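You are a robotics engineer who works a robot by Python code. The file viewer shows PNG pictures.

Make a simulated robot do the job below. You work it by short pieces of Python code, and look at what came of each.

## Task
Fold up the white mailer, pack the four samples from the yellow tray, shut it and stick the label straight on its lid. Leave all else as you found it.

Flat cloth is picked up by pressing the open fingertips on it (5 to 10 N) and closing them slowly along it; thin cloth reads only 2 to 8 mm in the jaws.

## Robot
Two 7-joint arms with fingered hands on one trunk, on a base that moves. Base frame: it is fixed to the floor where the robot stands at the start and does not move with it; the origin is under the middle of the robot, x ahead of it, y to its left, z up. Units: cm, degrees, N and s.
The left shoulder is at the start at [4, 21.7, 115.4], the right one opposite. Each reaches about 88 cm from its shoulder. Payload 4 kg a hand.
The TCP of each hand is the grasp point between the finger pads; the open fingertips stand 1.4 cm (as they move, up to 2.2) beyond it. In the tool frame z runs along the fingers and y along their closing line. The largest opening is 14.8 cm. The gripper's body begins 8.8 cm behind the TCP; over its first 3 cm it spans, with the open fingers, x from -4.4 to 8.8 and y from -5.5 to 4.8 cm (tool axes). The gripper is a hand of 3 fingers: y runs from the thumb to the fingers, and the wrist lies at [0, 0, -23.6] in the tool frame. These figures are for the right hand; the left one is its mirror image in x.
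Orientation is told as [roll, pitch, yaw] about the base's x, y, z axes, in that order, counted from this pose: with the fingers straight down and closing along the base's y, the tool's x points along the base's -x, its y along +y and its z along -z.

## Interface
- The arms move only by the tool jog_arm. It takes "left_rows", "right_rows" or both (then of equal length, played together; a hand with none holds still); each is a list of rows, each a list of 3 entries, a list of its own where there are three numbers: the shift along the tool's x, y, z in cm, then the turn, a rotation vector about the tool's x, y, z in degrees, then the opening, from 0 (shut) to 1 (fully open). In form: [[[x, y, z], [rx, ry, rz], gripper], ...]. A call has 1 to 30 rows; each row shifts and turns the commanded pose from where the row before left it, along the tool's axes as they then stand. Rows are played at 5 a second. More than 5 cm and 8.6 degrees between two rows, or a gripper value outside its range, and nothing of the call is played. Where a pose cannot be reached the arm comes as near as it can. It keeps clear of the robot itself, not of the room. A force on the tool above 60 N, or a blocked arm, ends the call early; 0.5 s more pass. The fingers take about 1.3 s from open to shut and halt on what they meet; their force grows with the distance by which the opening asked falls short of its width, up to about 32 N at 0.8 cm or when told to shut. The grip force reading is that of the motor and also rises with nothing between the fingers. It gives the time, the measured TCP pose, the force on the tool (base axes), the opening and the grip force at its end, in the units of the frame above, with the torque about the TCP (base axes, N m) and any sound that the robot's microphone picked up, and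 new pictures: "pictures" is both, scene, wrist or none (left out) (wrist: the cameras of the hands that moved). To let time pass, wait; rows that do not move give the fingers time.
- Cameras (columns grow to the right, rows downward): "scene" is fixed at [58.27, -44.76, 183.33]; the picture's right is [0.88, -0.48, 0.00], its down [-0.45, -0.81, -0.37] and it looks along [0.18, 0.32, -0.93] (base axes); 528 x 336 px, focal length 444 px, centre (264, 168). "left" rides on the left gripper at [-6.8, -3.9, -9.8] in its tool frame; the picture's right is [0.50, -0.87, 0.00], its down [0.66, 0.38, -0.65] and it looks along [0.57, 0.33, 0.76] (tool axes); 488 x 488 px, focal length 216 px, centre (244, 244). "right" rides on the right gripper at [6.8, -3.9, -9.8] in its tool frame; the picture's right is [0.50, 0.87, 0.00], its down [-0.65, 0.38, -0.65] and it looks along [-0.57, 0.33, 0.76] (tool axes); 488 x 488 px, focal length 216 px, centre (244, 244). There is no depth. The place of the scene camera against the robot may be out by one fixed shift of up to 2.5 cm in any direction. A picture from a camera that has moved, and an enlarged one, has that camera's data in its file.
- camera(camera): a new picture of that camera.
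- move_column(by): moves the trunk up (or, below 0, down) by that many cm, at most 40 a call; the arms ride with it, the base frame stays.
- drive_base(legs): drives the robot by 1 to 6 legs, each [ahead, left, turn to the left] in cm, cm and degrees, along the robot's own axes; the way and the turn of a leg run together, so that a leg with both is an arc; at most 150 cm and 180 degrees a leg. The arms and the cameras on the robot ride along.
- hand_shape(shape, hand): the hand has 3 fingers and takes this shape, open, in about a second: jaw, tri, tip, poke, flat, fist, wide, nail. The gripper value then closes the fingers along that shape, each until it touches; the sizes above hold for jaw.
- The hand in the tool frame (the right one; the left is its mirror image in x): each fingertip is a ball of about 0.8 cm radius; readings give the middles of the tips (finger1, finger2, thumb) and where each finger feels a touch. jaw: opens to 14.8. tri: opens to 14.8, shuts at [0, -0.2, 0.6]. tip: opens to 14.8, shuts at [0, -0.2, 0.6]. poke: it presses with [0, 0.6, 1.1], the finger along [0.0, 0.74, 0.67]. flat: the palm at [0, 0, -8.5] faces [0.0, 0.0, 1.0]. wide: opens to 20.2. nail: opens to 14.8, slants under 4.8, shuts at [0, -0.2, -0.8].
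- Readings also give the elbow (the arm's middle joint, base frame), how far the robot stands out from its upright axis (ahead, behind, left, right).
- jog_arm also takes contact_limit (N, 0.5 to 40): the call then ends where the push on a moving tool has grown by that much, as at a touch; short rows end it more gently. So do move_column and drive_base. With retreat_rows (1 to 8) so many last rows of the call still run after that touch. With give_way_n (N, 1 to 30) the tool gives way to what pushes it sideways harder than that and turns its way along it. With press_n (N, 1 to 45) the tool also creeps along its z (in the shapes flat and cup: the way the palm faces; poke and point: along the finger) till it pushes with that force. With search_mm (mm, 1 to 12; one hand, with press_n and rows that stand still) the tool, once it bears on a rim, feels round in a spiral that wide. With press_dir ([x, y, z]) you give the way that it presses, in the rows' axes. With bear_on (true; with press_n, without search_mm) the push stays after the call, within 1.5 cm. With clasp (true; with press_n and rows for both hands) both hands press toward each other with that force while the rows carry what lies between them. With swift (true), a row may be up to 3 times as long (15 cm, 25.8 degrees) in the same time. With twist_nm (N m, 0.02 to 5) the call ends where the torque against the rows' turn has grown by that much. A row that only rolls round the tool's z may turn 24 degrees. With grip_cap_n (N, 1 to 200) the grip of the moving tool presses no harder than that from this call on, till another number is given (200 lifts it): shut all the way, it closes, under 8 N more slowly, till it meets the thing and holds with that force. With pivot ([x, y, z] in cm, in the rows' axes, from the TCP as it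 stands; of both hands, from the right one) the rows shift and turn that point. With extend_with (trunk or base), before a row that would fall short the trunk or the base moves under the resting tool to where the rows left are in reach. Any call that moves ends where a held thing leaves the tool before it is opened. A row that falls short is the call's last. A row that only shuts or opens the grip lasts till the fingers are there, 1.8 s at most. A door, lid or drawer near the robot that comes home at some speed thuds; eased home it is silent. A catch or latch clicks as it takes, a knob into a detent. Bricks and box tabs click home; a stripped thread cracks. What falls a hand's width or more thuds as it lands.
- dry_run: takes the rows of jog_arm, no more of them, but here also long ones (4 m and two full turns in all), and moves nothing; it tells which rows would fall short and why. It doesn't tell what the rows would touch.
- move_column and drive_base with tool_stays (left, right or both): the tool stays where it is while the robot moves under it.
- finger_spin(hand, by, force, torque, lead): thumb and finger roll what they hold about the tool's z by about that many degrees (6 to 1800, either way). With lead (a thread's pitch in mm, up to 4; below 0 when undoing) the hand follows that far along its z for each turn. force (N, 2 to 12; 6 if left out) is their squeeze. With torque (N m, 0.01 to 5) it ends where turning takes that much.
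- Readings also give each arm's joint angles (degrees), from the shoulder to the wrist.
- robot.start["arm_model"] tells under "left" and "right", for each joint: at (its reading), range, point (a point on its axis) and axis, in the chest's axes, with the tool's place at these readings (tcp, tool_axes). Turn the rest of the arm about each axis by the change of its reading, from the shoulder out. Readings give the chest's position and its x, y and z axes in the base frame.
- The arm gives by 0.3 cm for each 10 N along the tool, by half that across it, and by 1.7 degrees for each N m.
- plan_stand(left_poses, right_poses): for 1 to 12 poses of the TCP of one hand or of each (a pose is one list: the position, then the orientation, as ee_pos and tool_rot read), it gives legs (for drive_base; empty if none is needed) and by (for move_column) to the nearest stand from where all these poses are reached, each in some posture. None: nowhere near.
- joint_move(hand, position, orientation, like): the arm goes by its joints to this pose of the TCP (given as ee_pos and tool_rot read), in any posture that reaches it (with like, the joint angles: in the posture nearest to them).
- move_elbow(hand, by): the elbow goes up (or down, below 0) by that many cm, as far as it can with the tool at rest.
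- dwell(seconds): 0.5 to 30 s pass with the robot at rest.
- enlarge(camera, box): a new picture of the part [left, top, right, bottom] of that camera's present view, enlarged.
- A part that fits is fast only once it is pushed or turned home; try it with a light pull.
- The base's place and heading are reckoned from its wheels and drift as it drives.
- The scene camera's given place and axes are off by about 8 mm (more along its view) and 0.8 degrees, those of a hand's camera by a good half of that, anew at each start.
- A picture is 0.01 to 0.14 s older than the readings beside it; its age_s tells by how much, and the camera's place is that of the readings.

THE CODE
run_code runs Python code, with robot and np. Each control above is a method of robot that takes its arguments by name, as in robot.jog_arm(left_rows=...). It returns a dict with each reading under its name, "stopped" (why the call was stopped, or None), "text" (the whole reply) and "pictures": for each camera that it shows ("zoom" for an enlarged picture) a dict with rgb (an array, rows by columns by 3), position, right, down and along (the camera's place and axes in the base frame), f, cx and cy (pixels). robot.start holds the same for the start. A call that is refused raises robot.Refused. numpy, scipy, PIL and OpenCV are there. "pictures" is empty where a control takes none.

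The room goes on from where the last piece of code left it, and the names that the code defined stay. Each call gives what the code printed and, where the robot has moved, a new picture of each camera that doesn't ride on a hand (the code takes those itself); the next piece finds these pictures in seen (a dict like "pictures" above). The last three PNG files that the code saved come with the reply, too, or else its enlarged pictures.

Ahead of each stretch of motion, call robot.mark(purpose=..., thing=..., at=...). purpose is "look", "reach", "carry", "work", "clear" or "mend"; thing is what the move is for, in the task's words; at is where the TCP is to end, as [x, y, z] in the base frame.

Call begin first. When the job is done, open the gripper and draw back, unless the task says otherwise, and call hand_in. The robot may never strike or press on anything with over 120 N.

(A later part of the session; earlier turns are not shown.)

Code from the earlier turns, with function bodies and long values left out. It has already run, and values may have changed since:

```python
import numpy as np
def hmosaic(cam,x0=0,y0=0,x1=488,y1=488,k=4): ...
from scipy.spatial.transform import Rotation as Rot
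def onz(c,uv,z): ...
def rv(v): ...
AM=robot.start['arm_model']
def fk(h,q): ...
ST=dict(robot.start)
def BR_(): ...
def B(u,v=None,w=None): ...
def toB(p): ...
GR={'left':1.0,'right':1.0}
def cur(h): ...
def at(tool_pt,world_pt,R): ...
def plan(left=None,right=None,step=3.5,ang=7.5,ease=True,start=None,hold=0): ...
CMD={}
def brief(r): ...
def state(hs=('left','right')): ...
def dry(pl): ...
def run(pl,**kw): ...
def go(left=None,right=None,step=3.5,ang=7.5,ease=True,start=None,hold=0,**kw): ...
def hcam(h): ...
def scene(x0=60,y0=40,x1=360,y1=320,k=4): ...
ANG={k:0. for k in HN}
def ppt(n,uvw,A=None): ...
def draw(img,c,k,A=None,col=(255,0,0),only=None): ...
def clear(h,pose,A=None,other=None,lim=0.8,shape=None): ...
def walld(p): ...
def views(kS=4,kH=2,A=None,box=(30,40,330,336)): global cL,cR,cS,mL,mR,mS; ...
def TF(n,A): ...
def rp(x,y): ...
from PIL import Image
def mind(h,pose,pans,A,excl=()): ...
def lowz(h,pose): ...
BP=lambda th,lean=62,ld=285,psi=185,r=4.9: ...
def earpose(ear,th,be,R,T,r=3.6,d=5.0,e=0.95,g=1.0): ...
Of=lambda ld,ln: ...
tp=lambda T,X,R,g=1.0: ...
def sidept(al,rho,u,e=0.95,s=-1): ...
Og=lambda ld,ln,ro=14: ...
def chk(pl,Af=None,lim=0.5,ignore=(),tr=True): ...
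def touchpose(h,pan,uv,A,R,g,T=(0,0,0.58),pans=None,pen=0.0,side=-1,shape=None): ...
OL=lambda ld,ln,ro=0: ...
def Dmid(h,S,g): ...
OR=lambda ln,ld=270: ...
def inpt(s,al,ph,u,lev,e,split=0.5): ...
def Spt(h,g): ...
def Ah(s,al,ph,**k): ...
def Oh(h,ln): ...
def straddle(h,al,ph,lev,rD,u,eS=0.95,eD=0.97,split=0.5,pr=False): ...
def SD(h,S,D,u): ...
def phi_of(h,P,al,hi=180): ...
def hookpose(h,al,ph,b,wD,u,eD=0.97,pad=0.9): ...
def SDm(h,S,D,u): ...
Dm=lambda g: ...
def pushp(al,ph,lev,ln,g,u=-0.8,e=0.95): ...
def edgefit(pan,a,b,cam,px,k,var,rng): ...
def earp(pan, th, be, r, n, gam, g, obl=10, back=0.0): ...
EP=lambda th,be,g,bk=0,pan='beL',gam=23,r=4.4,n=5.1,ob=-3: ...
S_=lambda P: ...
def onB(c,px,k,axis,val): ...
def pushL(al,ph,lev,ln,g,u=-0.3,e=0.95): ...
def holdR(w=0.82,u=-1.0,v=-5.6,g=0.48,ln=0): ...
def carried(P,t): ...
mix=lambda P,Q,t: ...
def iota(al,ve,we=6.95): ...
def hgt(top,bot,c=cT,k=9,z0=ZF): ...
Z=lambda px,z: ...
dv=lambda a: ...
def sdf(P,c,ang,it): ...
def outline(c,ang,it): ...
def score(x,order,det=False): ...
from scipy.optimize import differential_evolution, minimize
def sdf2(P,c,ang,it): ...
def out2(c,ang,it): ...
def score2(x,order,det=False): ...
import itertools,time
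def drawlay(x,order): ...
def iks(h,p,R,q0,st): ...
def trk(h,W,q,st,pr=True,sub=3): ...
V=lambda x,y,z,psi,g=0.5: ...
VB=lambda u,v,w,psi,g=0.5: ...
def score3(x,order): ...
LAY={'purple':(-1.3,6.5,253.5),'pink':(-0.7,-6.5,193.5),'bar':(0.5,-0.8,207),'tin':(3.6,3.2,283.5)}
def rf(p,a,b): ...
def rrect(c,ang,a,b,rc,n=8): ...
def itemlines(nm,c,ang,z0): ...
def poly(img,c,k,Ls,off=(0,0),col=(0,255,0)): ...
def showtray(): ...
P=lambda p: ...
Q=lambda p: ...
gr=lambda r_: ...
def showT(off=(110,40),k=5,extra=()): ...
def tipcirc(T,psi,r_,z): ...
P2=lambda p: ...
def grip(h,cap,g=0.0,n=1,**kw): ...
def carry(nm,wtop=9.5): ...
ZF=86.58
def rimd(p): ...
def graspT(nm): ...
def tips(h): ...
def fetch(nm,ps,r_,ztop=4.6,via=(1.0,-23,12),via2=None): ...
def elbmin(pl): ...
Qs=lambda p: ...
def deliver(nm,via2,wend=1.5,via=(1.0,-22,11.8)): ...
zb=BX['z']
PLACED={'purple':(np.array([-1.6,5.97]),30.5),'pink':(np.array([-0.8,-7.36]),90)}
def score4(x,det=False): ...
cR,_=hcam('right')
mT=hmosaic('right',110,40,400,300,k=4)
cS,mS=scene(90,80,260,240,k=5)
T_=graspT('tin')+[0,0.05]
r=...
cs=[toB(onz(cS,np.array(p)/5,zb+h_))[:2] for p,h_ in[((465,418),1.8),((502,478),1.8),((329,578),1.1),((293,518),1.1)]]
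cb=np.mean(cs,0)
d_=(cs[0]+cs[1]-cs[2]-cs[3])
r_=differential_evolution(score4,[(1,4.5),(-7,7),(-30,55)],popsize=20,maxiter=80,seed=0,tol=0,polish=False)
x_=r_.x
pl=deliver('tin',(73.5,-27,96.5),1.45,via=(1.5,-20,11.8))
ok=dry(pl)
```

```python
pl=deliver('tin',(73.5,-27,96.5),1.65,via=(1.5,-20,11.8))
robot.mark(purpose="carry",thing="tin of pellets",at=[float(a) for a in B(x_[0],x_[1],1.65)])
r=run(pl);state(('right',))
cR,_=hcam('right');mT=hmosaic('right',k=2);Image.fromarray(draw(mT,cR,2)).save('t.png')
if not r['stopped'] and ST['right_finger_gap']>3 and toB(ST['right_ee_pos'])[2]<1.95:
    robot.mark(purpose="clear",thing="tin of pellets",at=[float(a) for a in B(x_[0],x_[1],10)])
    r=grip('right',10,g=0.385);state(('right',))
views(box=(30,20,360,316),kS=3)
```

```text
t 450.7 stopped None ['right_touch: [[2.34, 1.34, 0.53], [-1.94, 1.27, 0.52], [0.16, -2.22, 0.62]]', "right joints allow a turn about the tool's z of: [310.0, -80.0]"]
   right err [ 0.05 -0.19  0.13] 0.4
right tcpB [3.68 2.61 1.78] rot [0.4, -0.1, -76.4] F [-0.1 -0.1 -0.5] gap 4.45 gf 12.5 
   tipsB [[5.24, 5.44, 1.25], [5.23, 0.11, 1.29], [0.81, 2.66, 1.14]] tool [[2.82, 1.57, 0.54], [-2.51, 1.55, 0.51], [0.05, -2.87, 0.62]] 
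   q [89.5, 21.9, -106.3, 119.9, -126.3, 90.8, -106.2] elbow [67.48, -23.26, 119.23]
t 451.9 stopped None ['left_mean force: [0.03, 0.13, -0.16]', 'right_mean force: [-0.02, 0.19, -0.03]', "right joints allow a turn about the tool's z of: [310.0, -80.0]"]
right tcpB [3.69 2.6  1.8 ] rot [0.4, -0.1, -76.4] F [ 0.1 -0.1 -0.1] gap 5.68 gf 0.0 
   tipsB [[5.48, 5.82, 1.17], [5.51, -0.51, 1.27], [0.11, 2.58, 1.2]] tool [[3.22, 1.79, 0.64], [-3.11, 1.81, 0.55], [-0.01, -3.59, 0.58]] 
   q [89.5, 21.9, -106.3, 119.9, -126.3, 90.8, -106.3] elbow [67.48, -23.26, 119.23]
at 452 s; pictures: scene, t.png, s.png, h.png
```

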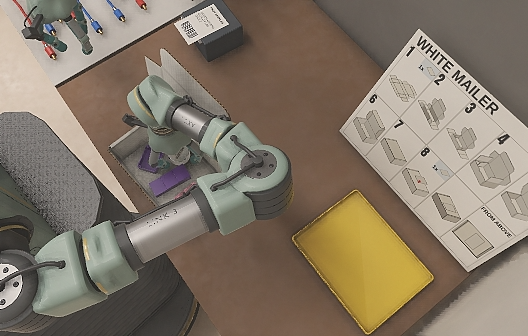

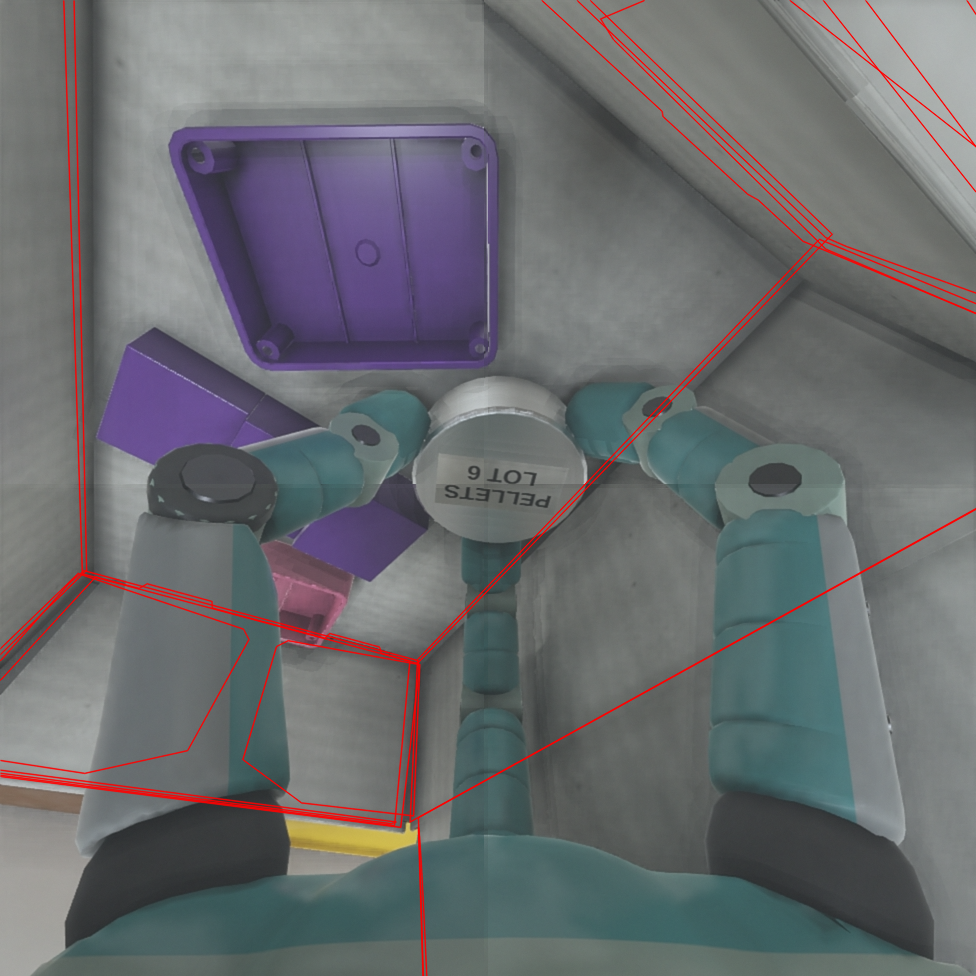

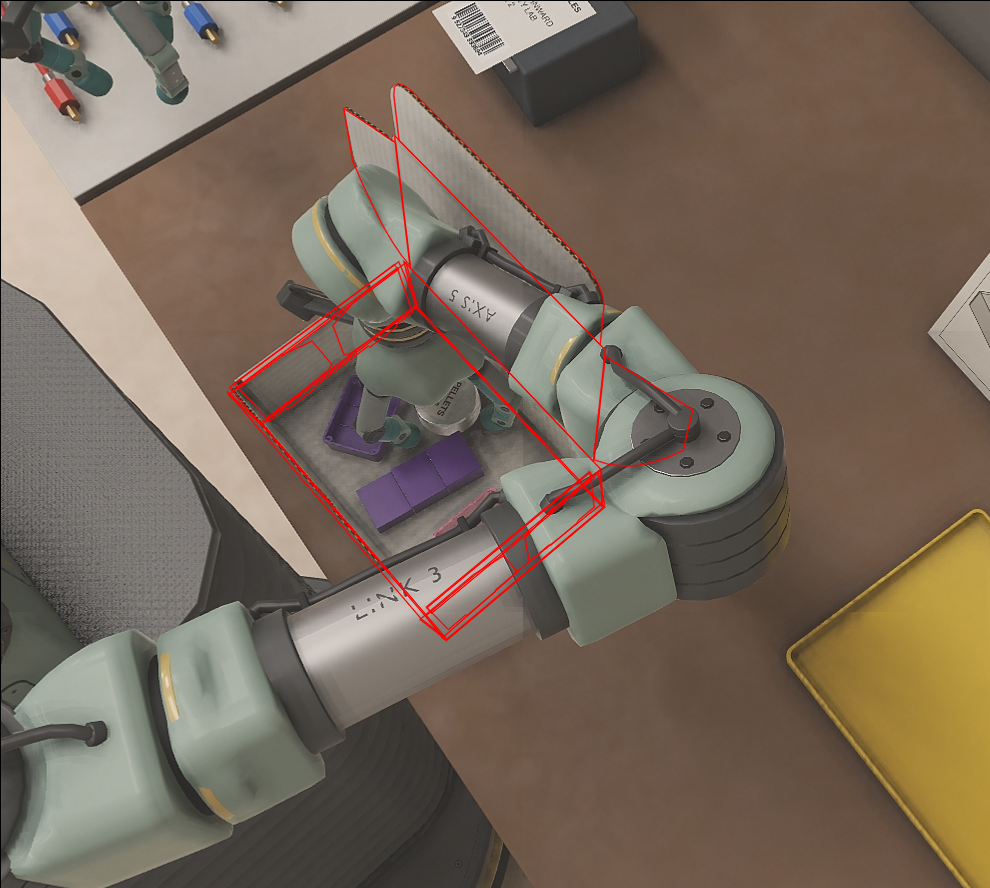

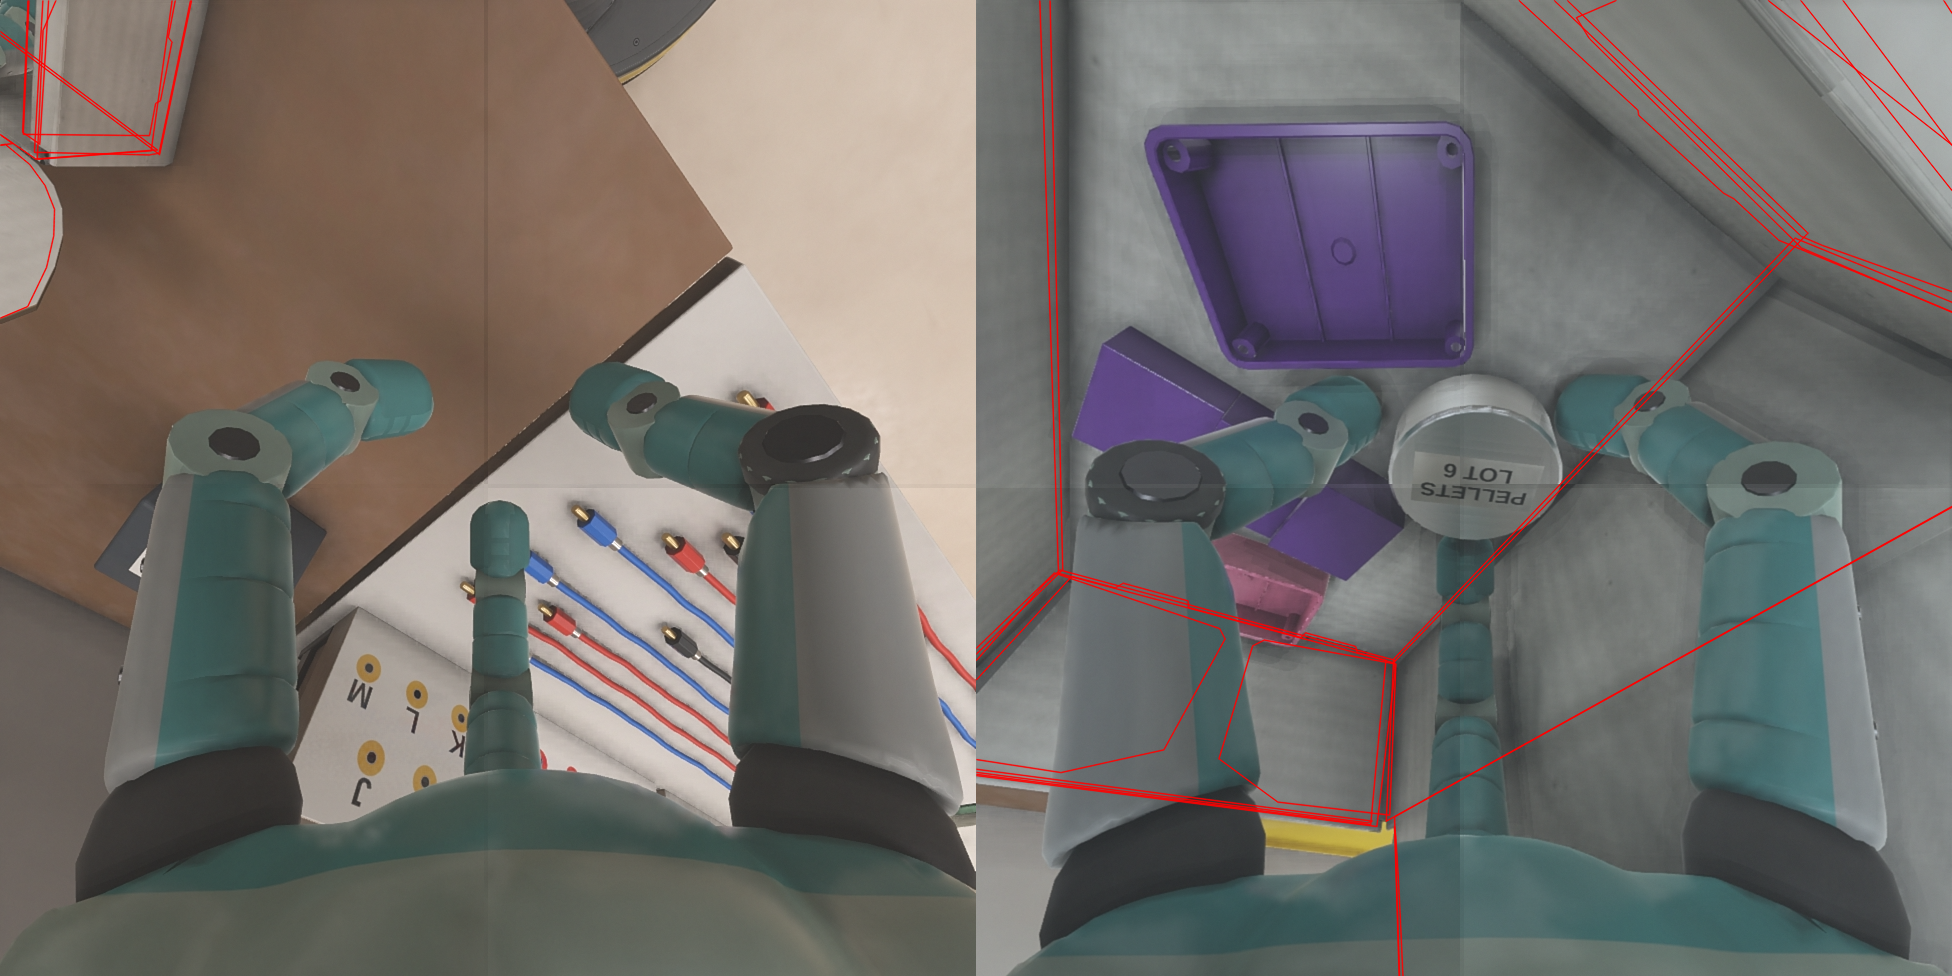

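```python
m_=hmosaic('right',220,0,488,200,k=5);m_=np.clip((m_.astype(float)-40)*1.8,0,255).astype(np.uint8);Image.fromarray(m_).save('t.png')
for p in[(1465-976,0),(1775-976,285),(1640-976,170)]:print('left foot',toB(onz(cR,np.array(p)/2,zb)).round(2))
for p in[(1755-976,0),(1950-976,208)]:print('left top inner',toB(onz(cR,np.array(p)/2,zb+7.2)).round(2))
print('front foot',toB(onz(cR,np.array([1070-976,200])/2,zb)).round(2),'back foot',toB(onz(cR,np.array([1700-976,355])/2,zb)).round(2),toB(cR['pos']))
```

```text
left foot [-1.14 10.78  0.  ]
left foot [ 8.02 10.59  0.  ]
left foot [ 3.36 10.57  0.  ]
left top inner [ 0.98 10.89  7.2 ]
left top inner [ 3.48 10.98  7.2 ]
front foot [-7.2   3.76  0.  ] back foot [7.88 8.39 0.  ] [-0.43114194  9.37095959 11.53420126]
at 452 s; pictures: t.png
```

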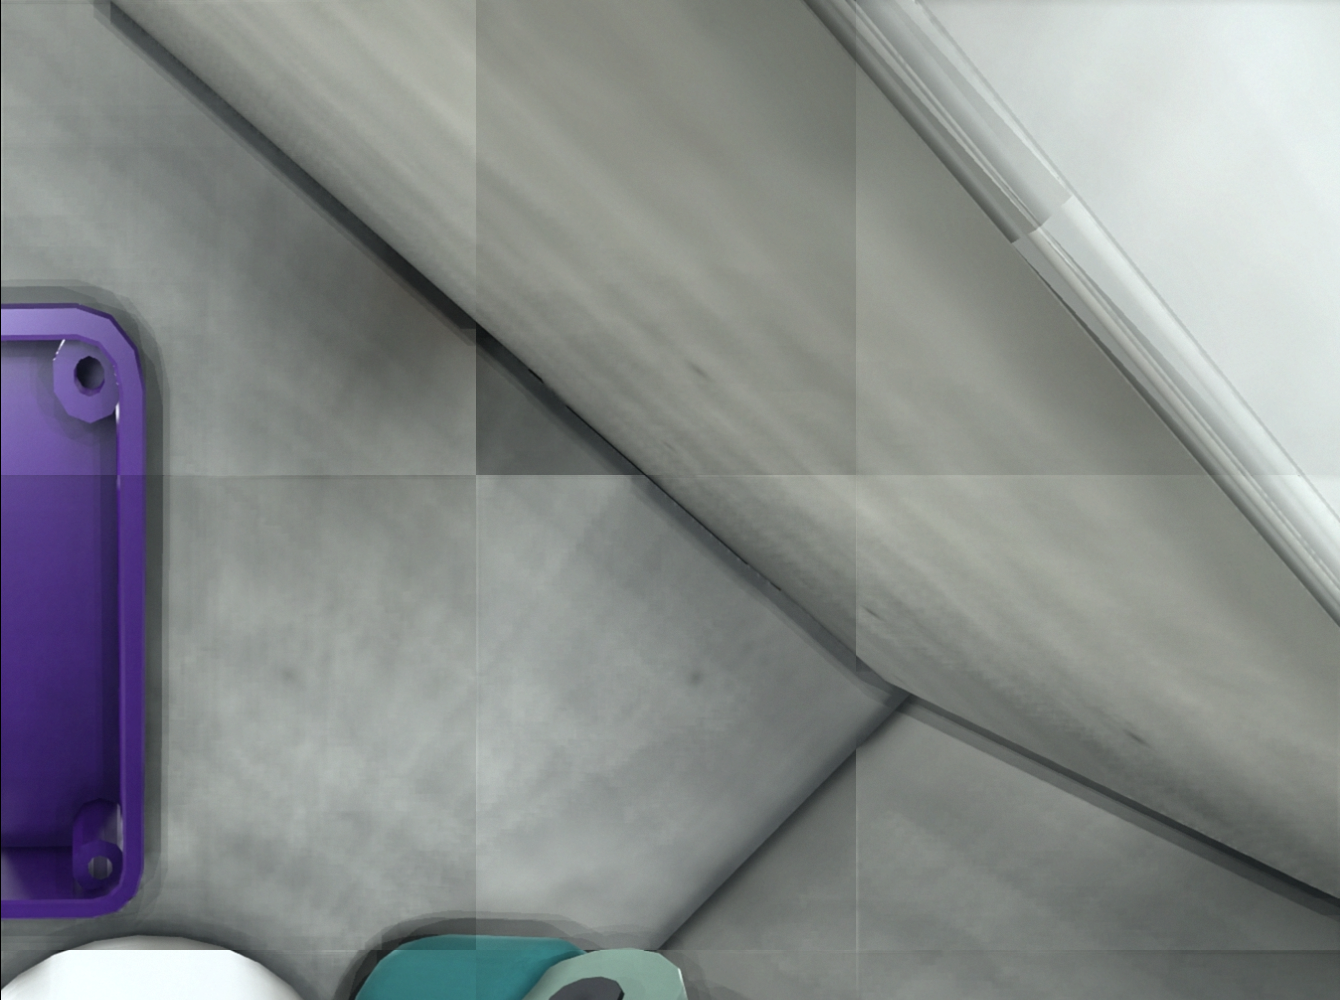

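```python
FA={'f1':30,'f2':150,'th':270}
def pinchp(h,pan,uv,A,th,obl,fs,side=1,g=0.0,back=0.0):
    # pinch on a panel: wrist lies toward th (deg, in the blank's u,v), leaning obl to the outer side; finger fs alone on the inner (1) or outer (-1) face
    A=dict(ANG,**A);Rp,t=TF(pan,A);X=ppt(pan,(uv[0],uv[1],-0.1),A);nin=Rp[:,2]
    b=Rp@np.r_[dv(th),0];o=np.radians(obl);b2=b*np.cos(o)-nin*np.sin(o);f=side*(nin*np.cos(o)+b*np.sin(o));z=-b2
    a=np.r_[dv(FA[fs]),0]*[1 if h=='right' else -1,1,1]
    R=BR_()@np.column_stack([f,np.cross(z,f),z])@np.column_stack([a,np.cross([0,0,1],a),[0,0,1]]).T
    r_=0.65+7.6*g
    return (at(a*0.25*r_+[0,0,0.58+back],B(X),R),R,g)
def wingp(h,lid,phi,fs='f2',side=1,hh=9.0,d=4.6,gam=58,obl=12,g=0.0,back=0.0):
    sg=1 if h=='left' else -1;pan='wingL' if sg>0 else 'wingR'
    return pinchp(h,pan,(14.64+hh,sg*(10.67+d)),{'lid':lid,pan:phi},sg*(90-gam),obl,fs,side,g,back)
def tuckp(h,tau,fs='f2',side=1,s=4.8,v=7.5,gam=50,obl=10,g=0.0,back=0.0,lid=None):
    sg=1 if h=='left' else -1
    return pinchp(h,'tuck',(29.57+s,sg*v),{'lid':ANG['lid'] if lid is None else lid,'tuck':tau},sg*gam,obl,fs,side,g,back)
RG={h:np.array(AM[h]['range']) for h in('left','right')}
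def seeds(h,P_,st,n=14,rng=np.random.default_rng(0)):
    out=[]
    for i in range(n):
        q0=np.array([rng.uniform(20,100),rng.uniform(10,70),rng.uniform(-110,-20),rng.uniform(60,130),rng.uniform(-150,150),rng.uniform(-130,130),rng.uniform(-150,150)])
        q,e,pts_=iks(h,P_[0],P_[1],q0,st)
        if e<0.1 and not any(np.abs(q-o)[4:].max()<60 for o in out):out.append(q)
    return out
def follow(h,W,q,st,sub=2):
    o=trk(h,W,q,st,pr=False,sub=sub);e=max(a[1] for a in o);Qs_=np.array([a[0] for a in o]);mg=np.minimum(Qs_-RG[h][:,0],RG[h][:,1]-Qs_).min()
    return e,mg,Qs_,min(walld(a[2][3]) for a in o),o
st2=(9,-8,13.5,122)
t0=time.time()
for h in('right','left'):
  p0=ANG['wingR' if h=='right' else 'wingL']
  for fs in('f2','f1','th'):
    W=[wingp(h,-5,ph,fs) for ph in np.linspace(p0,98,6)]+[wingp(h,l_,98,fs) for l_ in(12,28,45)]
    for q in seeds(h,W[0],st2,8):
        e,mg,Qs_,wl,o=follow(h,W,q,st2);print(h,fs,'e%.1f mg%.0f wall%.0f'%(e,mg,wl),Qs_[0].round().astype(int),Qs_[5].round().astype(int),Qs_[-1].round().astype(int))
print(time.time()-t0)
```

```text
left f2 e21.4 mg2 wall68 [ 100   14 -131   38 -162 -109  165] [ 146  -10 -145  118 -118   -4  170] [ 114  -21 -145  142 -162  121  170]
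left f2 e13.7 mg2 wall68 [  81   16  -60   39 -130  137  -85] [  75   24  -65  110 -162  124   67] [ 114  -21 -145  142 -162  121  170]
left f1 e0.0 mg2 wall92 [  86   18  -79   38  162 -126  -52] [ 105   27 -105  110   99  -80   86] [  81   18 -127  137   49 -146  156]
left f1 e30.2 mg2 wall91 [  82   17  -64   39 -125  134   36] [  71   22  -58  111 -162  132  170] [  34   39  -58  142 -162  107  170]
left th e20.2 mg2 wall68 [ 103   11 -145   39 -149 -107   39] [ 145   -9 -145  117 -162   -4   96] [ 115  -21 -145  141 -162  116   79]
left th e27.8 mg2 wall70 [ 101   13 -136   39  -46  108  154] [ 142   -5 -145  114  121   -9  170] [  95    4 -145  137  121  150    3]
left th e22.7 mg2 wall70 [  82   17  -63   39  154 -135   76] [ 142   -5 -145  114  121   -9  170] [  95    4 -145  137  121  150    3]
6.863601922988892
at 452 s; pictures: none, as the robot has not moved
```

```python
def wpath(h,fs,side=1,gam=70,hh=9.3,d=4.9,o0=-10,o1=16,lidend=45,phe=98):
    p0=ANG['wingR' if h=='right' else 'wingL']
    W=[wingp(h,-5,p0+(phe-p0)*t,fs,side,hh,d,gam,o0+(o1-o0)*t) for t in np.linspace(0,1,6)]+[wingp(h,l_,phe,fs,side,hh,d,gam,o1) for l_ in np.linspace(-5,lidend,4)[1:]]
    return W
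for st2 in[(7,-3,10,127)]:
 for h in('right','left'):
  for fs in('f2','f1','th'):
    W=wpath(h,fs)
    for q in seeds(h,W[2],st2,10):
        qb=follow(h,W[2::-1],q,st2)[2][-1]
        e,mg,Qs_,wl,o=follow(h,W,qb,st2);print(h,fs,'e%.1f mg%.0f wall%.0f'%(e,mg,wl),Qs_[0].round().astype(int),Qs_[5].round().astype(int),Qs_[-1].round().astype(int))
    for tk in(62,75):print('   ',tk,clear(h,W[5],dict(lid=-5,wingL=98,wingR=98,tuck=tk),lim=1.0),'|',clear(h,W[-1],dict(lid=45,wingL=98,wingR=98,tuck=tk),lim=1.0))
```

```text
right f2 e16.8 mg2 wall15 [  92   21 -110   32  -84  107 -112] [ 100   41 -107   99 -106   72   70] [ 111    3 -145  142 -162  105  170]
right f2 e7.7 mg2 wall21 [  73    6    5   34   97 -162 -170] [  62   34  -47   99  112 -125  -52] [  8  38 -29 135  28 -73 -81]
    62 f20~tuck 0.7i, f22~wingR -0.5i | f20~tuck 0.7i, f22~wingR -0.5i
    75 f20~tuck -0.3i, f22~wingR -0.5i | f20~tuck -0.3i, f22~wingR -0.5i
right f1 e12.9 mg2 wall17 [  97   17 -135   32  -57  101    5] [ 128   21 -145  102  -48   28  170] [  84   49 -131  136    6  -82  119]
right f1 e0.0 mg9 wall14 [  80   19  -57   32  130 -129  -87] [ 83  42 -81  99 111 -92  57] [ 44  56 -79 135  13 -73  82]
    62 f10~tuck 0.7i, f12~wingR -0.5i | f10~tuck 0.7i, f12~wingR -0.5i
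    75 f10~tuck -0.3i, f12~wingR -0.5i | f10~tuck -0.3i, f12~wingR -0.5i
right th e19.7 mg2 wall15 [  91   24 -102   39  -90  105 -170] [  95   42  -99   99 -111   78  -52] [ 113  -16 -145  142 -162  106   82]
right th e5.8 mg2 wall17 [  91   21 -104   32  161 -109   18] [ 122   28 -145   99  130  -39  149] [  0  15  -7 135  41 -81 131]
    62 th0~tuck 0.7i, th2~wingR -0.5i | th0~tuck 0.7i, th2~wingR -0.5i
    75 th0~tuck -0.3i, th2~wingR -0.5i | th0~tuck -0.3i, th2~wingR -0.5i
left f2 e0.0 mg2 wall86 [  99   27 -110   78  134  -72 -170] [ 122   10 -142  100  124  -34  -64] [  95    3 -144  132   50 -121   51]
left f2 e12.9 mg2 wall73 [  93   28 -100   78  -96   79  -30] [  94   25  -97  100 -120   81   93] [ 110  -19 -145  138 -162  107  170]
    62 f20~tuck 0.7i, f22~wingL -0.5i | f20~tuck 0.7i, th2~wingL -0.5o
    75 f20~tuck -0.3i, f22~wingL -0.5i | f20~tuck -0.3i, th2~wingL -0.5o
left f1 e0.0 mg12 wall98 [  77   27  -70   78  119 -103  -33] [ 89  26 -90 100 106 -88  81] [  69   23 -112  132   37 -123  131]
left f1 e28.2 mg2 wall95 [  98   27 -109   78  -86   72   90] [  64   18  -52  100 -162  131  170] [  29   33  -56  142 -162  105  170]
    62 f10~tuck 0.7i, f12~wingL -0.5i | f10~tuck 0.7i, f22~wingL -0.5o
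    75 f10~tuck -0.3i, f12~wingL -0.5i | f10~tuck -0.3i, f22~wingL -0.5o
left th e12.0 mg2 wall72 [  79   28  -73   78 -121  100 -156] [  71   22  -64  100 -152  116  -50] [ 113  -21 -145  135 -162  102   79]
left th e21.3 mg2 wall76 [  57    8  -21   78  120 -162  114] [ 124    7 -145  100  129  -30  170] [  96    2 -145  132  147  121   29]
left th e12.8 mg2 wall88 [  58   14  -28   83  162  146 -170] [  54    8  -35  100  152  162 -100] [  9   8 -42 132 132  95 -75]
left th e21.3 mg2 wall76 [  77   27  -70   78  119 -103   87] [ 124    7 -145  100  129  -30  170] [  96    2 -145  132  147  121   29]
    62 th0~tuck 0.7i, f22~wingL -0.5o | th0~tuck 0.7i, f12~wingL -0.5o
    75 th0~tuck -0.3i, f22~wingL -0.5o | th0~tuck -0.3i, f12~wingL -0.5o
at 452 s; pictures: none, as the robot has not moved
```

```python
t0=time.time()
for st2 in[(7,-3,10,127),(7,-3,10,120),(7,-3,10,133),(5,-3,-5,127),(7,-3,25,127)]:
  for fs in('f2','th'):
   for o1 in(16,25):
    p0=ANG['wingR'];W=[wingp('right',-5,p0+(98-p0)*t,fs,1,9.3,4.9,72,-12+(o1+12)*t) for t in np.linspace(0,1,6)]+[wingp('right',l_,98,fs,1,9.3,4.9,72,o1) for l_ in (5,15,25,35,45)]
    q=iks('right',W[3][0],W[3][1],[95,35,-100,70,-110,95,-20 if fs=='f2' else -130],st2)[0]
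    o0_=trk('right',W[3::-1],q,st2,pr=False,sub=2);o=trk('right',W[3:],q,st2,pr=False,sub=2)
    print(st2,fs,o1,'start e%.1f'%o0_[-1][1],o0_[-1][0].round().astype(int),[round(a[1],1) for a in o[2:]],o[-2][0].round().astype(int))
print(time.time()-t0)
```

```text
(7, -3, 10, 127) f2 16 start e0.0 [  90   25  -99   42  -94  104 -104] [np.float64(0.0), np.float64(0.0), np.float64(0.0), np.float64(0.4), np.float64(11.4), np.float64(17.9)] [  71   56  -96  138 -162   76  105]
(7, -3, 10, 127) f2 25 start e0.0 [  90   25  -98   42  -94  104 -104] [np.float64(0.0), np.float64(0.0), np.float64(0.0), np.float64(0.0), np.float64(2.7), np.float64(2.7)] [  30   54  -47  132 -162   65   74]
(7, -3, 10, 127) th 16 start e17.8 [  91   27 -102   46  -90  100 -170] [np.float64(0.0), np.float64(0.0), np.float64(0.0), np.float64(0.4), np.float64(11.4), np.float64(18.4)] [  71   56  -96  138 -162   76  -15]
(7, -3, 10, 127) th 25 start e17.8 [  91   27 -102   46  -90  100 -170] [np.float64(0.0), np.float64(0.0), np.float64(0.0), np.float64(0.0), np.float64(2.7), np.float64(2.7)] [  30   54  -47  132 -162   65  -46]
(7, -3, 10, 120) f2 16 start e0.0 [  97   25 -101   41  -94  112 -107] [np.float64(0.0), np.float64(0.0), np.float64(0.0), np.float64(0.0), np.float64(5.9), np.float64(18.8)] [  82   57  -95  141 -162   79  102]
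(7, -3, 10, 120) f2 25 start e0.0 [  97   25 -100   41  -95  112 -107] [np.float64(0.0), np.float64(0.0), np.float64(0.0), np.float64(0.0), np.float64(0.7), np.float64(4.2)] [  63   62  -74  137 -162   64   92]
(7, -3, 10, 120) th 16 start e18.4 [  98   26 -103   45  -90  107 -170] [np.float64(0.0), np.float64(0.0), np.float64(0.0), np.float64(0.0), np.float64(5.9), np.float64(18.9)] [  82   57  -95  141 -162   79  -18]
(7, -3, 10, 120) th 25 start e18.4 [  98   26 -103   45  -90  107 -170] [np.float64(0.0), np.float64(0.0), np.float64(0.0), np.float64(0.0), np.float64(0.8), np.float64(4.2)] [  64   62  -75  137 -162   63  -28]
(7, -3, 10, 133) f2 16 start e0.0 [  84   23  -98   38  -93   99 -106] [np.float64(0.0), np.float64(0.0), np.float64(0.0), np.float64(4.1), np.float64(14.8), np.float64(22.9)] [  60   55  -93  134 -162   73  105]
(7, -3, 10, 133) f2 25 start e0.0 [  84   23  -97   38  -94   99 -106] [np.float64(0.0), np.float64(0.0), np.float64(0.0), np.float64(0.0), np.float64(2.5), np.float64(0.4)] [  13   43  -30  125 -162   64   56]
(7, -3, 10, 133) th 16 start e18.0 [  85   25 -100   43  -90   95 -170] [np.float64(0.0), np.float64(0.0), np.float64(0.0), np.float64(4.1), np.float64(14.8), np.float64(23.4)] [  60   55  -93  134 -162   73  -15]
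(7, -3, 10, 133) th 25 start e18.0 [  85   25 -100   43  -90   95 -170] [np.float64(0.0), np.float64(0.0), np.float64(0.0), np.float64(0.0), np.float64(2.5), np.float64(0.4)] [  13   43  -30  125 -162   64  -64]
(5, -3, -5, 127) f2 16 start e3.8 [  89   -7 -124    4  -69  108 -125] [np.float64(0.0), np.float64(0.0), np.float64(0.0), np.float64(0.0), np.float64(5.0), np.float64(13.0)] [  71   37  -91  120 -162   65   95]
(5, -3, -5, 127) f2 25 start e3.8 [  89   -7 -131    4  -62  108 -125] [np.float64(0.0), np.float64(0.0), np.float64(0.0), np.float64(0.0), np.float64(0.0), np.float64(1.1)] [  62   41  -81  116 -160   51   83]
(5, -3, -5, 127) th 16 start e24.0 [  88    0  -99   15  -89  104 -170] [np.float64(0.0), np.float64(0.0), np.float64(0.0), np.float64(0.0), np.float64(4.9), np.float64(13.0)] [  71   37  -92  120 -162   65  -25]
(5, -3, -5, 127) th 25 start e24.0 [  88    0  -99   15  -89  104 -170] [np.float64(0.0), np.float64(0.0), np.float64(0.0), np.float64(0.0), np.float64(0.0), np.float64(1.1)] [  62   41  -82  116 -160   51  -36]
(7, -3, 25, 127) f2 16 start e0.0 [ 91  53 -98  67 -94  97 -90] [np.float64(0.0), np.float64(0.0), np.float64(0.0), np.float64(3.4), np.float64(15.8), np.float64(15.7)] [  70   75 -100  142 -162   84  114]
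(7, -3, 25, 127) f2 25 start e0.0 [ 91  53 -97  67 -95  98 -90] [np.float64(0.0), np.float64(0.0), np.float64(0.0), np.float64(0.2), np.float64(2.9), np.float64(1.0)] [ -10   52   -1  141 -162   72   63]
(7, -3, 25, 127) th 16 start e13.5 [  94   53 -103   68  -90   94 -170] [np.float64(0.0), np.float64(0.0), np.float64(0.0), np.float64(3.4), np.float64(15.9), np.float64(27.8)] [  71   75 -100  142 -162   84   -6]
(7, -3, 25, 127) th 25 start e13.5 [  94   53 -103   68  -90   94 -170] [np.float64(0.0), np.float64(0.0), np.float64(0.0), np.float64(0.3), np.float64(2.9), np.float64(1.0)] [ -10   53   -1  141 -162   72  -57]
11.246820211410522
at 452 s; pictures: none, as the robot has not moved
```

```python
def ikm(h,p,R,q0,st,n=25):
    C=rv([0,0,st[2]]);c=np.array([st[0],st[1],st[3]])+C@[0.3,0,-0.3];p=C.T@(np.array(p)-c);R=C.T@R;q=np.array(q0,float);rg=RG[h]
    for it in range(n):
        pp,RR,pts_,axs=fk(h,q);e=np.r_[p-pp,20*Rot.from_matrix(R@RR.T).as_rotvec()]
        J=np.vstack([np.cross(axs,pp-pts_).T,20*axs.T]);dq=np.degrees(J.T@np.linalg.solve(J@J.T+np.eye(6),e))
        nv=np.linalg.svd(J)[2][-1];gq=np.exp(-(q-rg[:,0])/8)-np.exp(-(rg[:,1]-q)/8);gq[3]=0
        if it<n-5:dq=dq+nv*np.clip(25*(nv@gq),-2,2)
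        dq*=min(1,15/max(np.abs(dq).max(),1e-9));q=q+dq
        if it>3 and np.abs(dq).max()<0.15:break
    return q,np.linalg.norm(e),pts_@C.T+c
def folm(h,W,q,st):
    o=[]
    for P_ in W:
        q,e,pts_=ikm(h,P_[0],P_[1],q,st);o.append((q,e,pts_,np.minimum(q-RG[h][:,0],RG[h][:,1]-q)))
    return o
t0=time.time()
for st2 in[(7,-3,10,127),(5,-4,5,127),(5,-4,5,120),(5,-4,5,113),(3,-4,10,120),(3,-4,10,127),(2,-4,15,122),(6,-5,0,124)]:
   for o1 in(18,26):
    p0=ANG['wingR'];W=[wingp('right',-5,p0+(98-p0)*t,'f2',1,9.3,4.9,72,-20+(o1+20)*t) for t in np.linspace(0,1,6)]+[wingp('right',l_,98,'f2',1,9.3,4.9,72,o1) for l_ in (5,15,22,29,36,42,48)]
    o=folm('right',W,[90,25,-99,42,-94,104,-104],st2)
    print(st2,o1,'start q4 %.0f e%.1f'%(o[0][0][3],o[0][1]),'mg',[int(a[3].min()) for a in o[6:]],o[-1][0].round().astype(int),'elb',o[-1][2][3].round(),'wall %.0f'%min(walld(a[2][3]) for a in o))
print(time.time()-t0)
```

```text
(7, -3, 10, 127) 18 start q4 57 e0.0 mg [33, 21, 9, -5, -16, -20, -16] [  -1   19   -8  134 -181   74   28] elb [ 19. -34.  92.] wall 14
(7, -3, 10, 127) 26 start q4 57 e0.0 mg [34, 23, 17, 5, -2, -2, 1] [  -2   20   -2  130 -163   69   19] elb [ 18. -35.  92.] wall 13
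(5, -4, 5, 127) 18 start q4 33 e0.0 mg [41, 26, 14, 0, -13, -18, -17] [   7   19  -18  127 -181   72   32] elb [ 19. -36.  93.] wall 15
(5, -4, 5, 127) 26 start q4 33 e0.0 mg [44, 32, 22, 9, 0, -1, 0] [   7   21  -13  124 -164   66   23] elb [ 19. -37.  93.] wall 13
(5, -4, 5, 120) 18 start q4 32 e0.0 mg [43, 30, 22, 9, -5, -15, -20] [  23   34  -33  135 -185   82   52] elb [ 27. -43.  92.] wall 14
(5, -4, 5, 120) 26 start q4 32 e0.0 mg [43, 31, 24, 17, 4, -1, -3] [  18   32  -22  131 -168   73   41] elb [ 25. -42.  91.] wall 12
(5, -4, 5, 113) 18 start q4 21 e0.0 mg [46, 32, 23, 16, 5, -7, -17] [  50   46  -54  139 -181   86   74] elb [ 35. -48.  97.] wall 13
(5, -4, 5, 113) 26 start q4 21 e0.0 mg [46, 33, 25, 18, 12, 3, -3] [  39   46  -39  136 -167   73   64] elb [ 31. -48.  93.] wall 12
(3, -4, 10, 120) 18 start q4 31 e0.0 mg [43, 30, 22, 9, -4, -14, -19] [  21   38  -28  135 -184   80   54] elb [ 27. -43.  93.] wall 14
(3, -4, 10, 120) 26 start q4 31 e0.0 mg [44, 31, 24, 18, 5, 0, -2] [  16   37  -18  131 -167   70   45] elb [ 25. -43.  92.] wall 12
(3, -4, 10, 127) 18 start q4 32 e0.0 mg [41, 27, 14, 0, -12, -17, -16] [   6   23  -14  127 -180   71   35] elb [ 19. -37.  93.] wall 15
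(3, -4, 10, 127) 26 start q4 32 e0.0 mg [44, 33, 23, 10, 1, -1, 1] [   5   24   -9  123 -162   64   25] elb [ 19. -38.  94.] wall 13
(2, -4, 15, 122) 18 start q4 39 e0.0 mg [40, 28, 20, 6, -7, -16, -18] [  10   36  -16  134 -183   78   49] elb [ 25. -42.  93.] wall 14
(2, -4, 15, 122) 26 start q4 39 e0.0 mg [41, 30, 23, 15, 3, -1, -1] [   7   36  -10  131 -165   67   42] elb [ 23. -43.  93.] wall 13
(6, -5, 0, 124) 18 start q4 22 e0.0 mg [43, 29, 18, 3, -10, -19, -21] [  18   23  -31  129 -185   77   42] elb [ 23. -39.  92.] wall 14
(6, -5, 0, 124) 26 start q4 22 e0.0 mg [46, 34, 25, 11, 0, -3, -3] [  15   22  -23  126 -168   70   30] elb [ 21. -39.  91.] wall 13
2.5555238723754883
at 452 s; pictures: none, as the robot has not moved
```

```python
st2=(7,-3,10,127)
for fs,side in(('f2',1),('f1',1),('th',1),('f2',-1),('f1',-1),('th',-1)):
    W=[tuckp('left',ta,fs,side,4.5,7.7,68,0) for ta in np.linspace(0,122,7)]
    for q in seeds('left',W[0],st2,10):
        o=folm('left',W,q,st2)
        if max(a[1] for a in o)<0.3 and min(a[3].min() for a in o)>3:print(fs,side,'mg',[int(a[3].min()) for a in o],o[0][0].round().astype(int),o[-1][0].round().astype(int))
    print('    ',[', '.join(x for x in clear('left',W[i],dict(tuck=np.linspace(0,122,7)[i]),lim=1.0).split(', ') if '2~tuck' not in x) for i in(0,3,5,6)])
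print(ST['left_joint angles'])
```

```text
f2 1 mg [17, 15, 19, 28, 30, 30, 31] [ 102   25 -130   66 -146  -63  131] [  58   41  -86   94 -133  -30  -50]
f2 1 mg [53, 56, 49, 41, 38, 41, 7] [ 86  31 -93  66 -41  65 -60] [  24   20  -23   94  -84   49 -164]
f2 1 mg [39, 42, 43, 41, 38, 41, 7] [  59   16  -27   66 -114  102  -50] [  23   17  -18   94  -90   54 -164]
f2 1 mg [4, 17, 30, 41, 38, 41, 36] [ 77  30 -74  66 158 -71 168] [ 26  24 -29  94 127 -42  36]
     ['', '', '', '']
f1 1 mg [49, 54, 49, 41, 38, 41, 48] [ 69  26 -56  66 -81  81  72] [ 27  25 -31  94 -72  41 -47]
f1 1 mg [31, 35, 41, 41, 38, 41, 49] [  96   28 -116   66  -16   62   47] [ 32  31 -42  94 -54  32 -56]
     ['', '', '', '']
th 1 mg [30, 42, 45, 41, 38, 34, 30] [ 61  20 -35  66 134 -95  69] [ 21   8  -6  94 113 -68 -68]
th 1 mg [17, 15, 19, 28, 29, 23, 13] [ 102   25 -130   66 -146  -63   11] [  52   41  -77   94 -148  -26 -159]
     ['', '', '', '']
f2 -1 mg [25, 39, 48, 41, 38, 41, 35] [ 64  24 -45  67 138 -88   5] [  22   12  -13   94  116  -61 -133]
f2 -1 mg [22, 30, 37, 41, 38, 42, 50] [ 100   27 -125   67   -5   62  100] [ 33  32 -45  94 -48  30   0]
     ['', '', '', 'th1~lid 0.6i, th0~wingL -0.0i']
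f1 -1 mg [22, 37, 48, 41, 38, 41, 38] [ 66  25 -50  67 141 -84 122] [ 22  15 -17  94 119 -56 -15]
     ['', '', '', 'f21~lid 0.6i, f20~wingL -0.0i']
th -1 mg [52, 57, 48, 41, 38, 42, 49] [ 73  29 -66  67 -70  74  11] [  28   26  -33   94  -69   39 -109]
th -1 mg [25, 31, 38, 41, 38, 42, 50] [  99   28 -121   67   -9   61  -17] [  33   32  -44   94  -50   31 -119]
     ['', '', '', 'f11~lid 0.6i, f10~wingL -0.0i']
[102.4, 59.1, -90.9, 130.2, 136.3, -105.0, 80.5]
at 452 s; pictures: none, as the robot has not moved
```

```python
p,R,g=cur('right');b=toB(p)
W=[VB(b[0]-0.1,b[1],b[2]+4,283.5,g),VB(b[0]-0.3,b[1]-0.3,9.8,283.5,g),VB(3.0,-3,14,262,0.28)]
pl=plan(right=W);ok=dry(pl);chk(pl,lim=0.6);print(ST['robot x, y, heading'])
robot.mark(purpose="clear",thing="tin of pellets",at=[float(a) for a in B(-12,-5,21)])
r=run(pl)
if not r['stopped']:
    r=robot.drive_base(legs=[[-15.0,2.25,-5.0]]);brief(r)
if not r['stopped']:
    r=robot.move_column(by=6.0);brief(r)
CMD.clear();state();print(ST['robot x, y, heading'],ST['chest position']);views(box=(30,20,360,316),kS=3)
```

```text
rows 7 | every row is in reach
{'right': array([ 102,   33,  -96,  127, -113,  102,  -96])}
[21.37, -1.89, 14.9]
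t 454.0 stopped None ["right joints allow a turn about the tool's z of: [300.0, -80.0]"]
   right err [-0.03  0.22 -0.11] 0.2
t 456.1 stopped None []
t 457.6 stopped None []
left tcpB [-11.1   30.85  23.05] rot [2.7, -6.2, -104.1] F [ 0.2  0.1 -0.8] gap 4.53 gf 0.0 
   tipsB [[-11.06, 27.77, 22.81], [-8.52, 32.35, 22.27], [-13.8, 32.21, 22.37]] tool [[-2.67, 1.44, 0.6], [2.59, 1.57, 0.58], [0.03, -3.05, 0.54]] 
   q [101.7, 59.1, -90.8, 130.3, 135.6, -104.8, 80.4] elbow [22.08, 52.35, 130.59]
right tcpB [-12.92  -3.61  19.9 ] rot [-0.3, -0.2, -102.7] F [ 0.2  0.6 -0.2] gap 4.0 gf 0.0 
   tipsB [[-10.53, -1.91, 19.24], [-12.62, -6.54, 19.25], [-15.52, -2.36, 19.33]] tool [[2.59, 1.4, 0.65], [-2.49, 1.56, 0.66], [-0.02, -2.88, 0.59]] 
   q [100.7, 32.9, -95.8, 127.4, -114.6, 102.0, -95.2] elbow [48.75, -35.49, 132.36]
[6.91, -3.07, 10.1] [7.08, -2.82, 126.58]
at 458 s; pictures: scene, s.png, h.png
```

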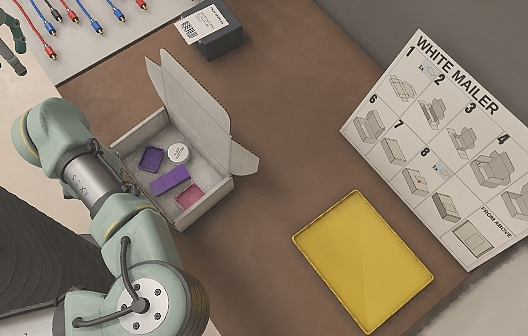

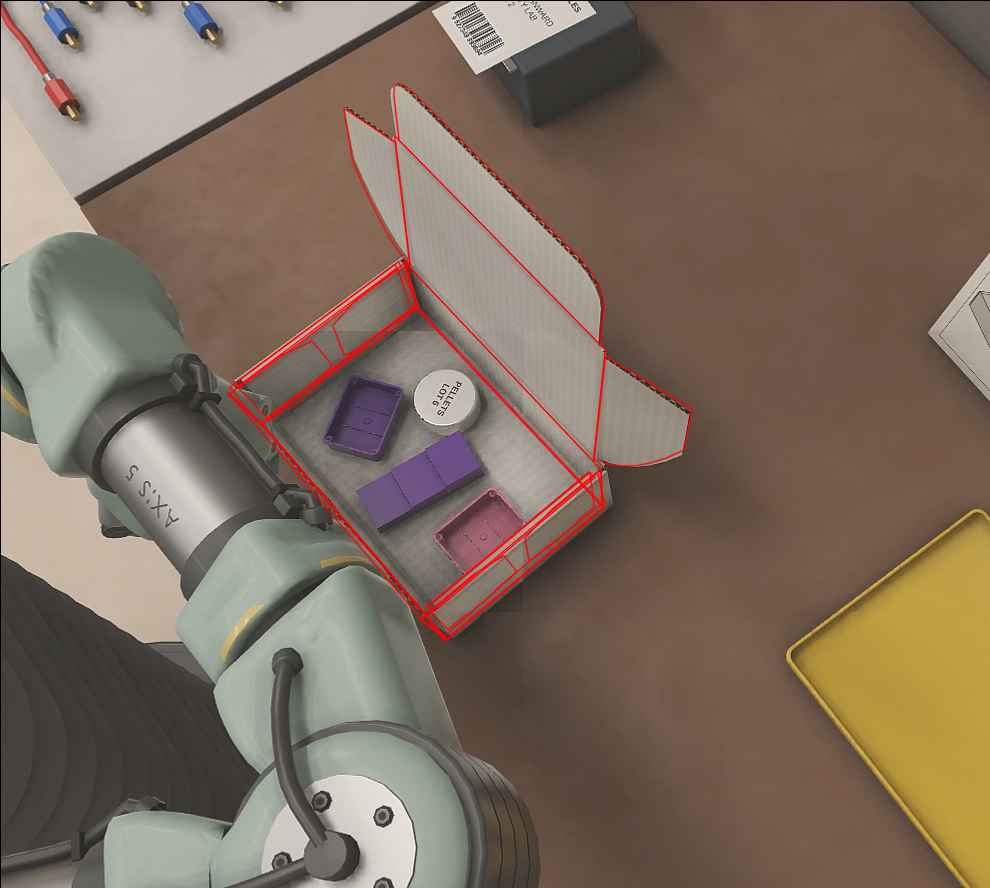

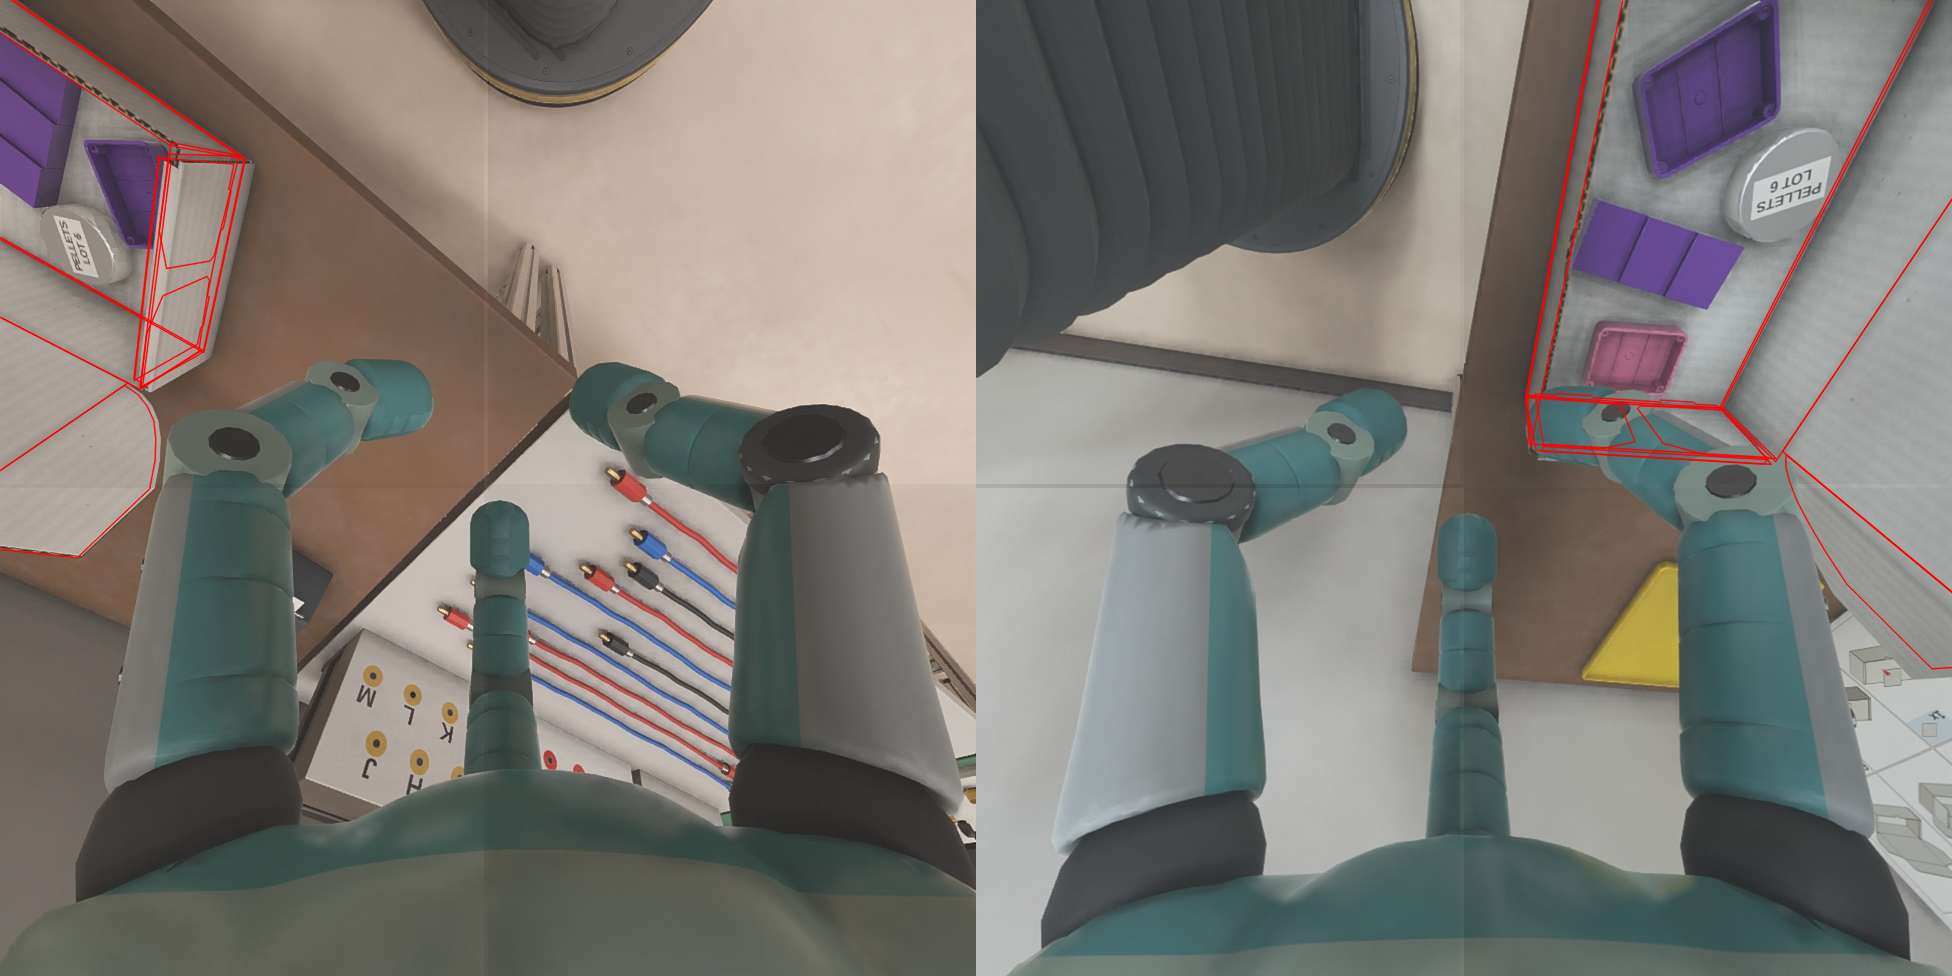

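```python
TK=dict(fs='th',side=1,s=4.4,v=7.7,gam=68,obl=0)
def tk(tau,g=0.0,back=0.0,pre=0.0,lid=None):
    P_=tuckp('left',tau,g=0.0,back=back,lid=lid,**TK);Rl,_=TF('lid',dict(ANG,lid=ANG['lid'] if lid is None else lid));return (P_[0]-BR_()@Rl[:,0]*pre,P_[1],g)
def wr(phi,obl,g=0.0,back=0.0,lid=None):
    P_=wingp('right',ANG['lid'] if lid is None else lid,phi,'f2',1,10.2,4.6,70,obl,0.0,back);return (P_[0],P_[1],g)
pL=cur('left');pR=cur('right')
aL=tk(0,0.3,5.0);aR=wr(ANG['wingR'],-12,0.3,5.0)
mL=mix(pL,aL,0.55);mL=(B(1,22,27),mL[1],0.3)
mR1=mix(pR,aR,0.35);mR1=(B(-4,-13,23.5),mR1[1],0.3);mR2=mix(pR,aR,0.75);mR2=(B(6,-19,24.5),mR2[1],0.3)
pl=plan(left=[mL,tk(0,0.3,8),aL],right=[mR1,mR2,aR]);ok=dry(pl);chk(pl,lim=1.2);print(min(elbmin(pl)),toB(aL[0]),toB(aR[0]))
for bk in(4,2,0):print(clear('left',tk(0,0.3,bk),lim=1),'|',clear('right',wr(ANG['wingR'],-12,0.3,bk),lim=1))
for ta in(0,40,80,120):print(ta,clear('right',wr(ANG['wingR'],-12),dict(tuck=ta),lim=1.5))
for ph in(60,90,105):print(ph,clear('right',wr(ph,12),dict(tuck=72,wingR=ph),lim=1.0))
```

```text
rows 13 | every row is in reach
{'left': array([ 77,  33, -69,  65, 159, -79,  51]), 'right': array([  95,   23,  -99,   31,  -97,  117, -116])}
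20.1 [11.89407051 12.87368591 27.96817012] [ 12.68108738 -16.92079372  21.69255401]
 | 
f22~tuck 0.7o | th2~wingR 0.2o
f22~tuck 0.6o | th2~wingR 0.6o
0 th2~wingR -0.5o
40 th2~wingR -0.5o
80 th2~wingR -0.5o
120 th2~wingR -0.5o
60 f22~wingR -0.5i
90 f20~tuck -0.2i, th2~wingR -0.5o
105 f20~tuck -1.0o, th2~wingR -0.5o
at 458 s; pictures: scene
```

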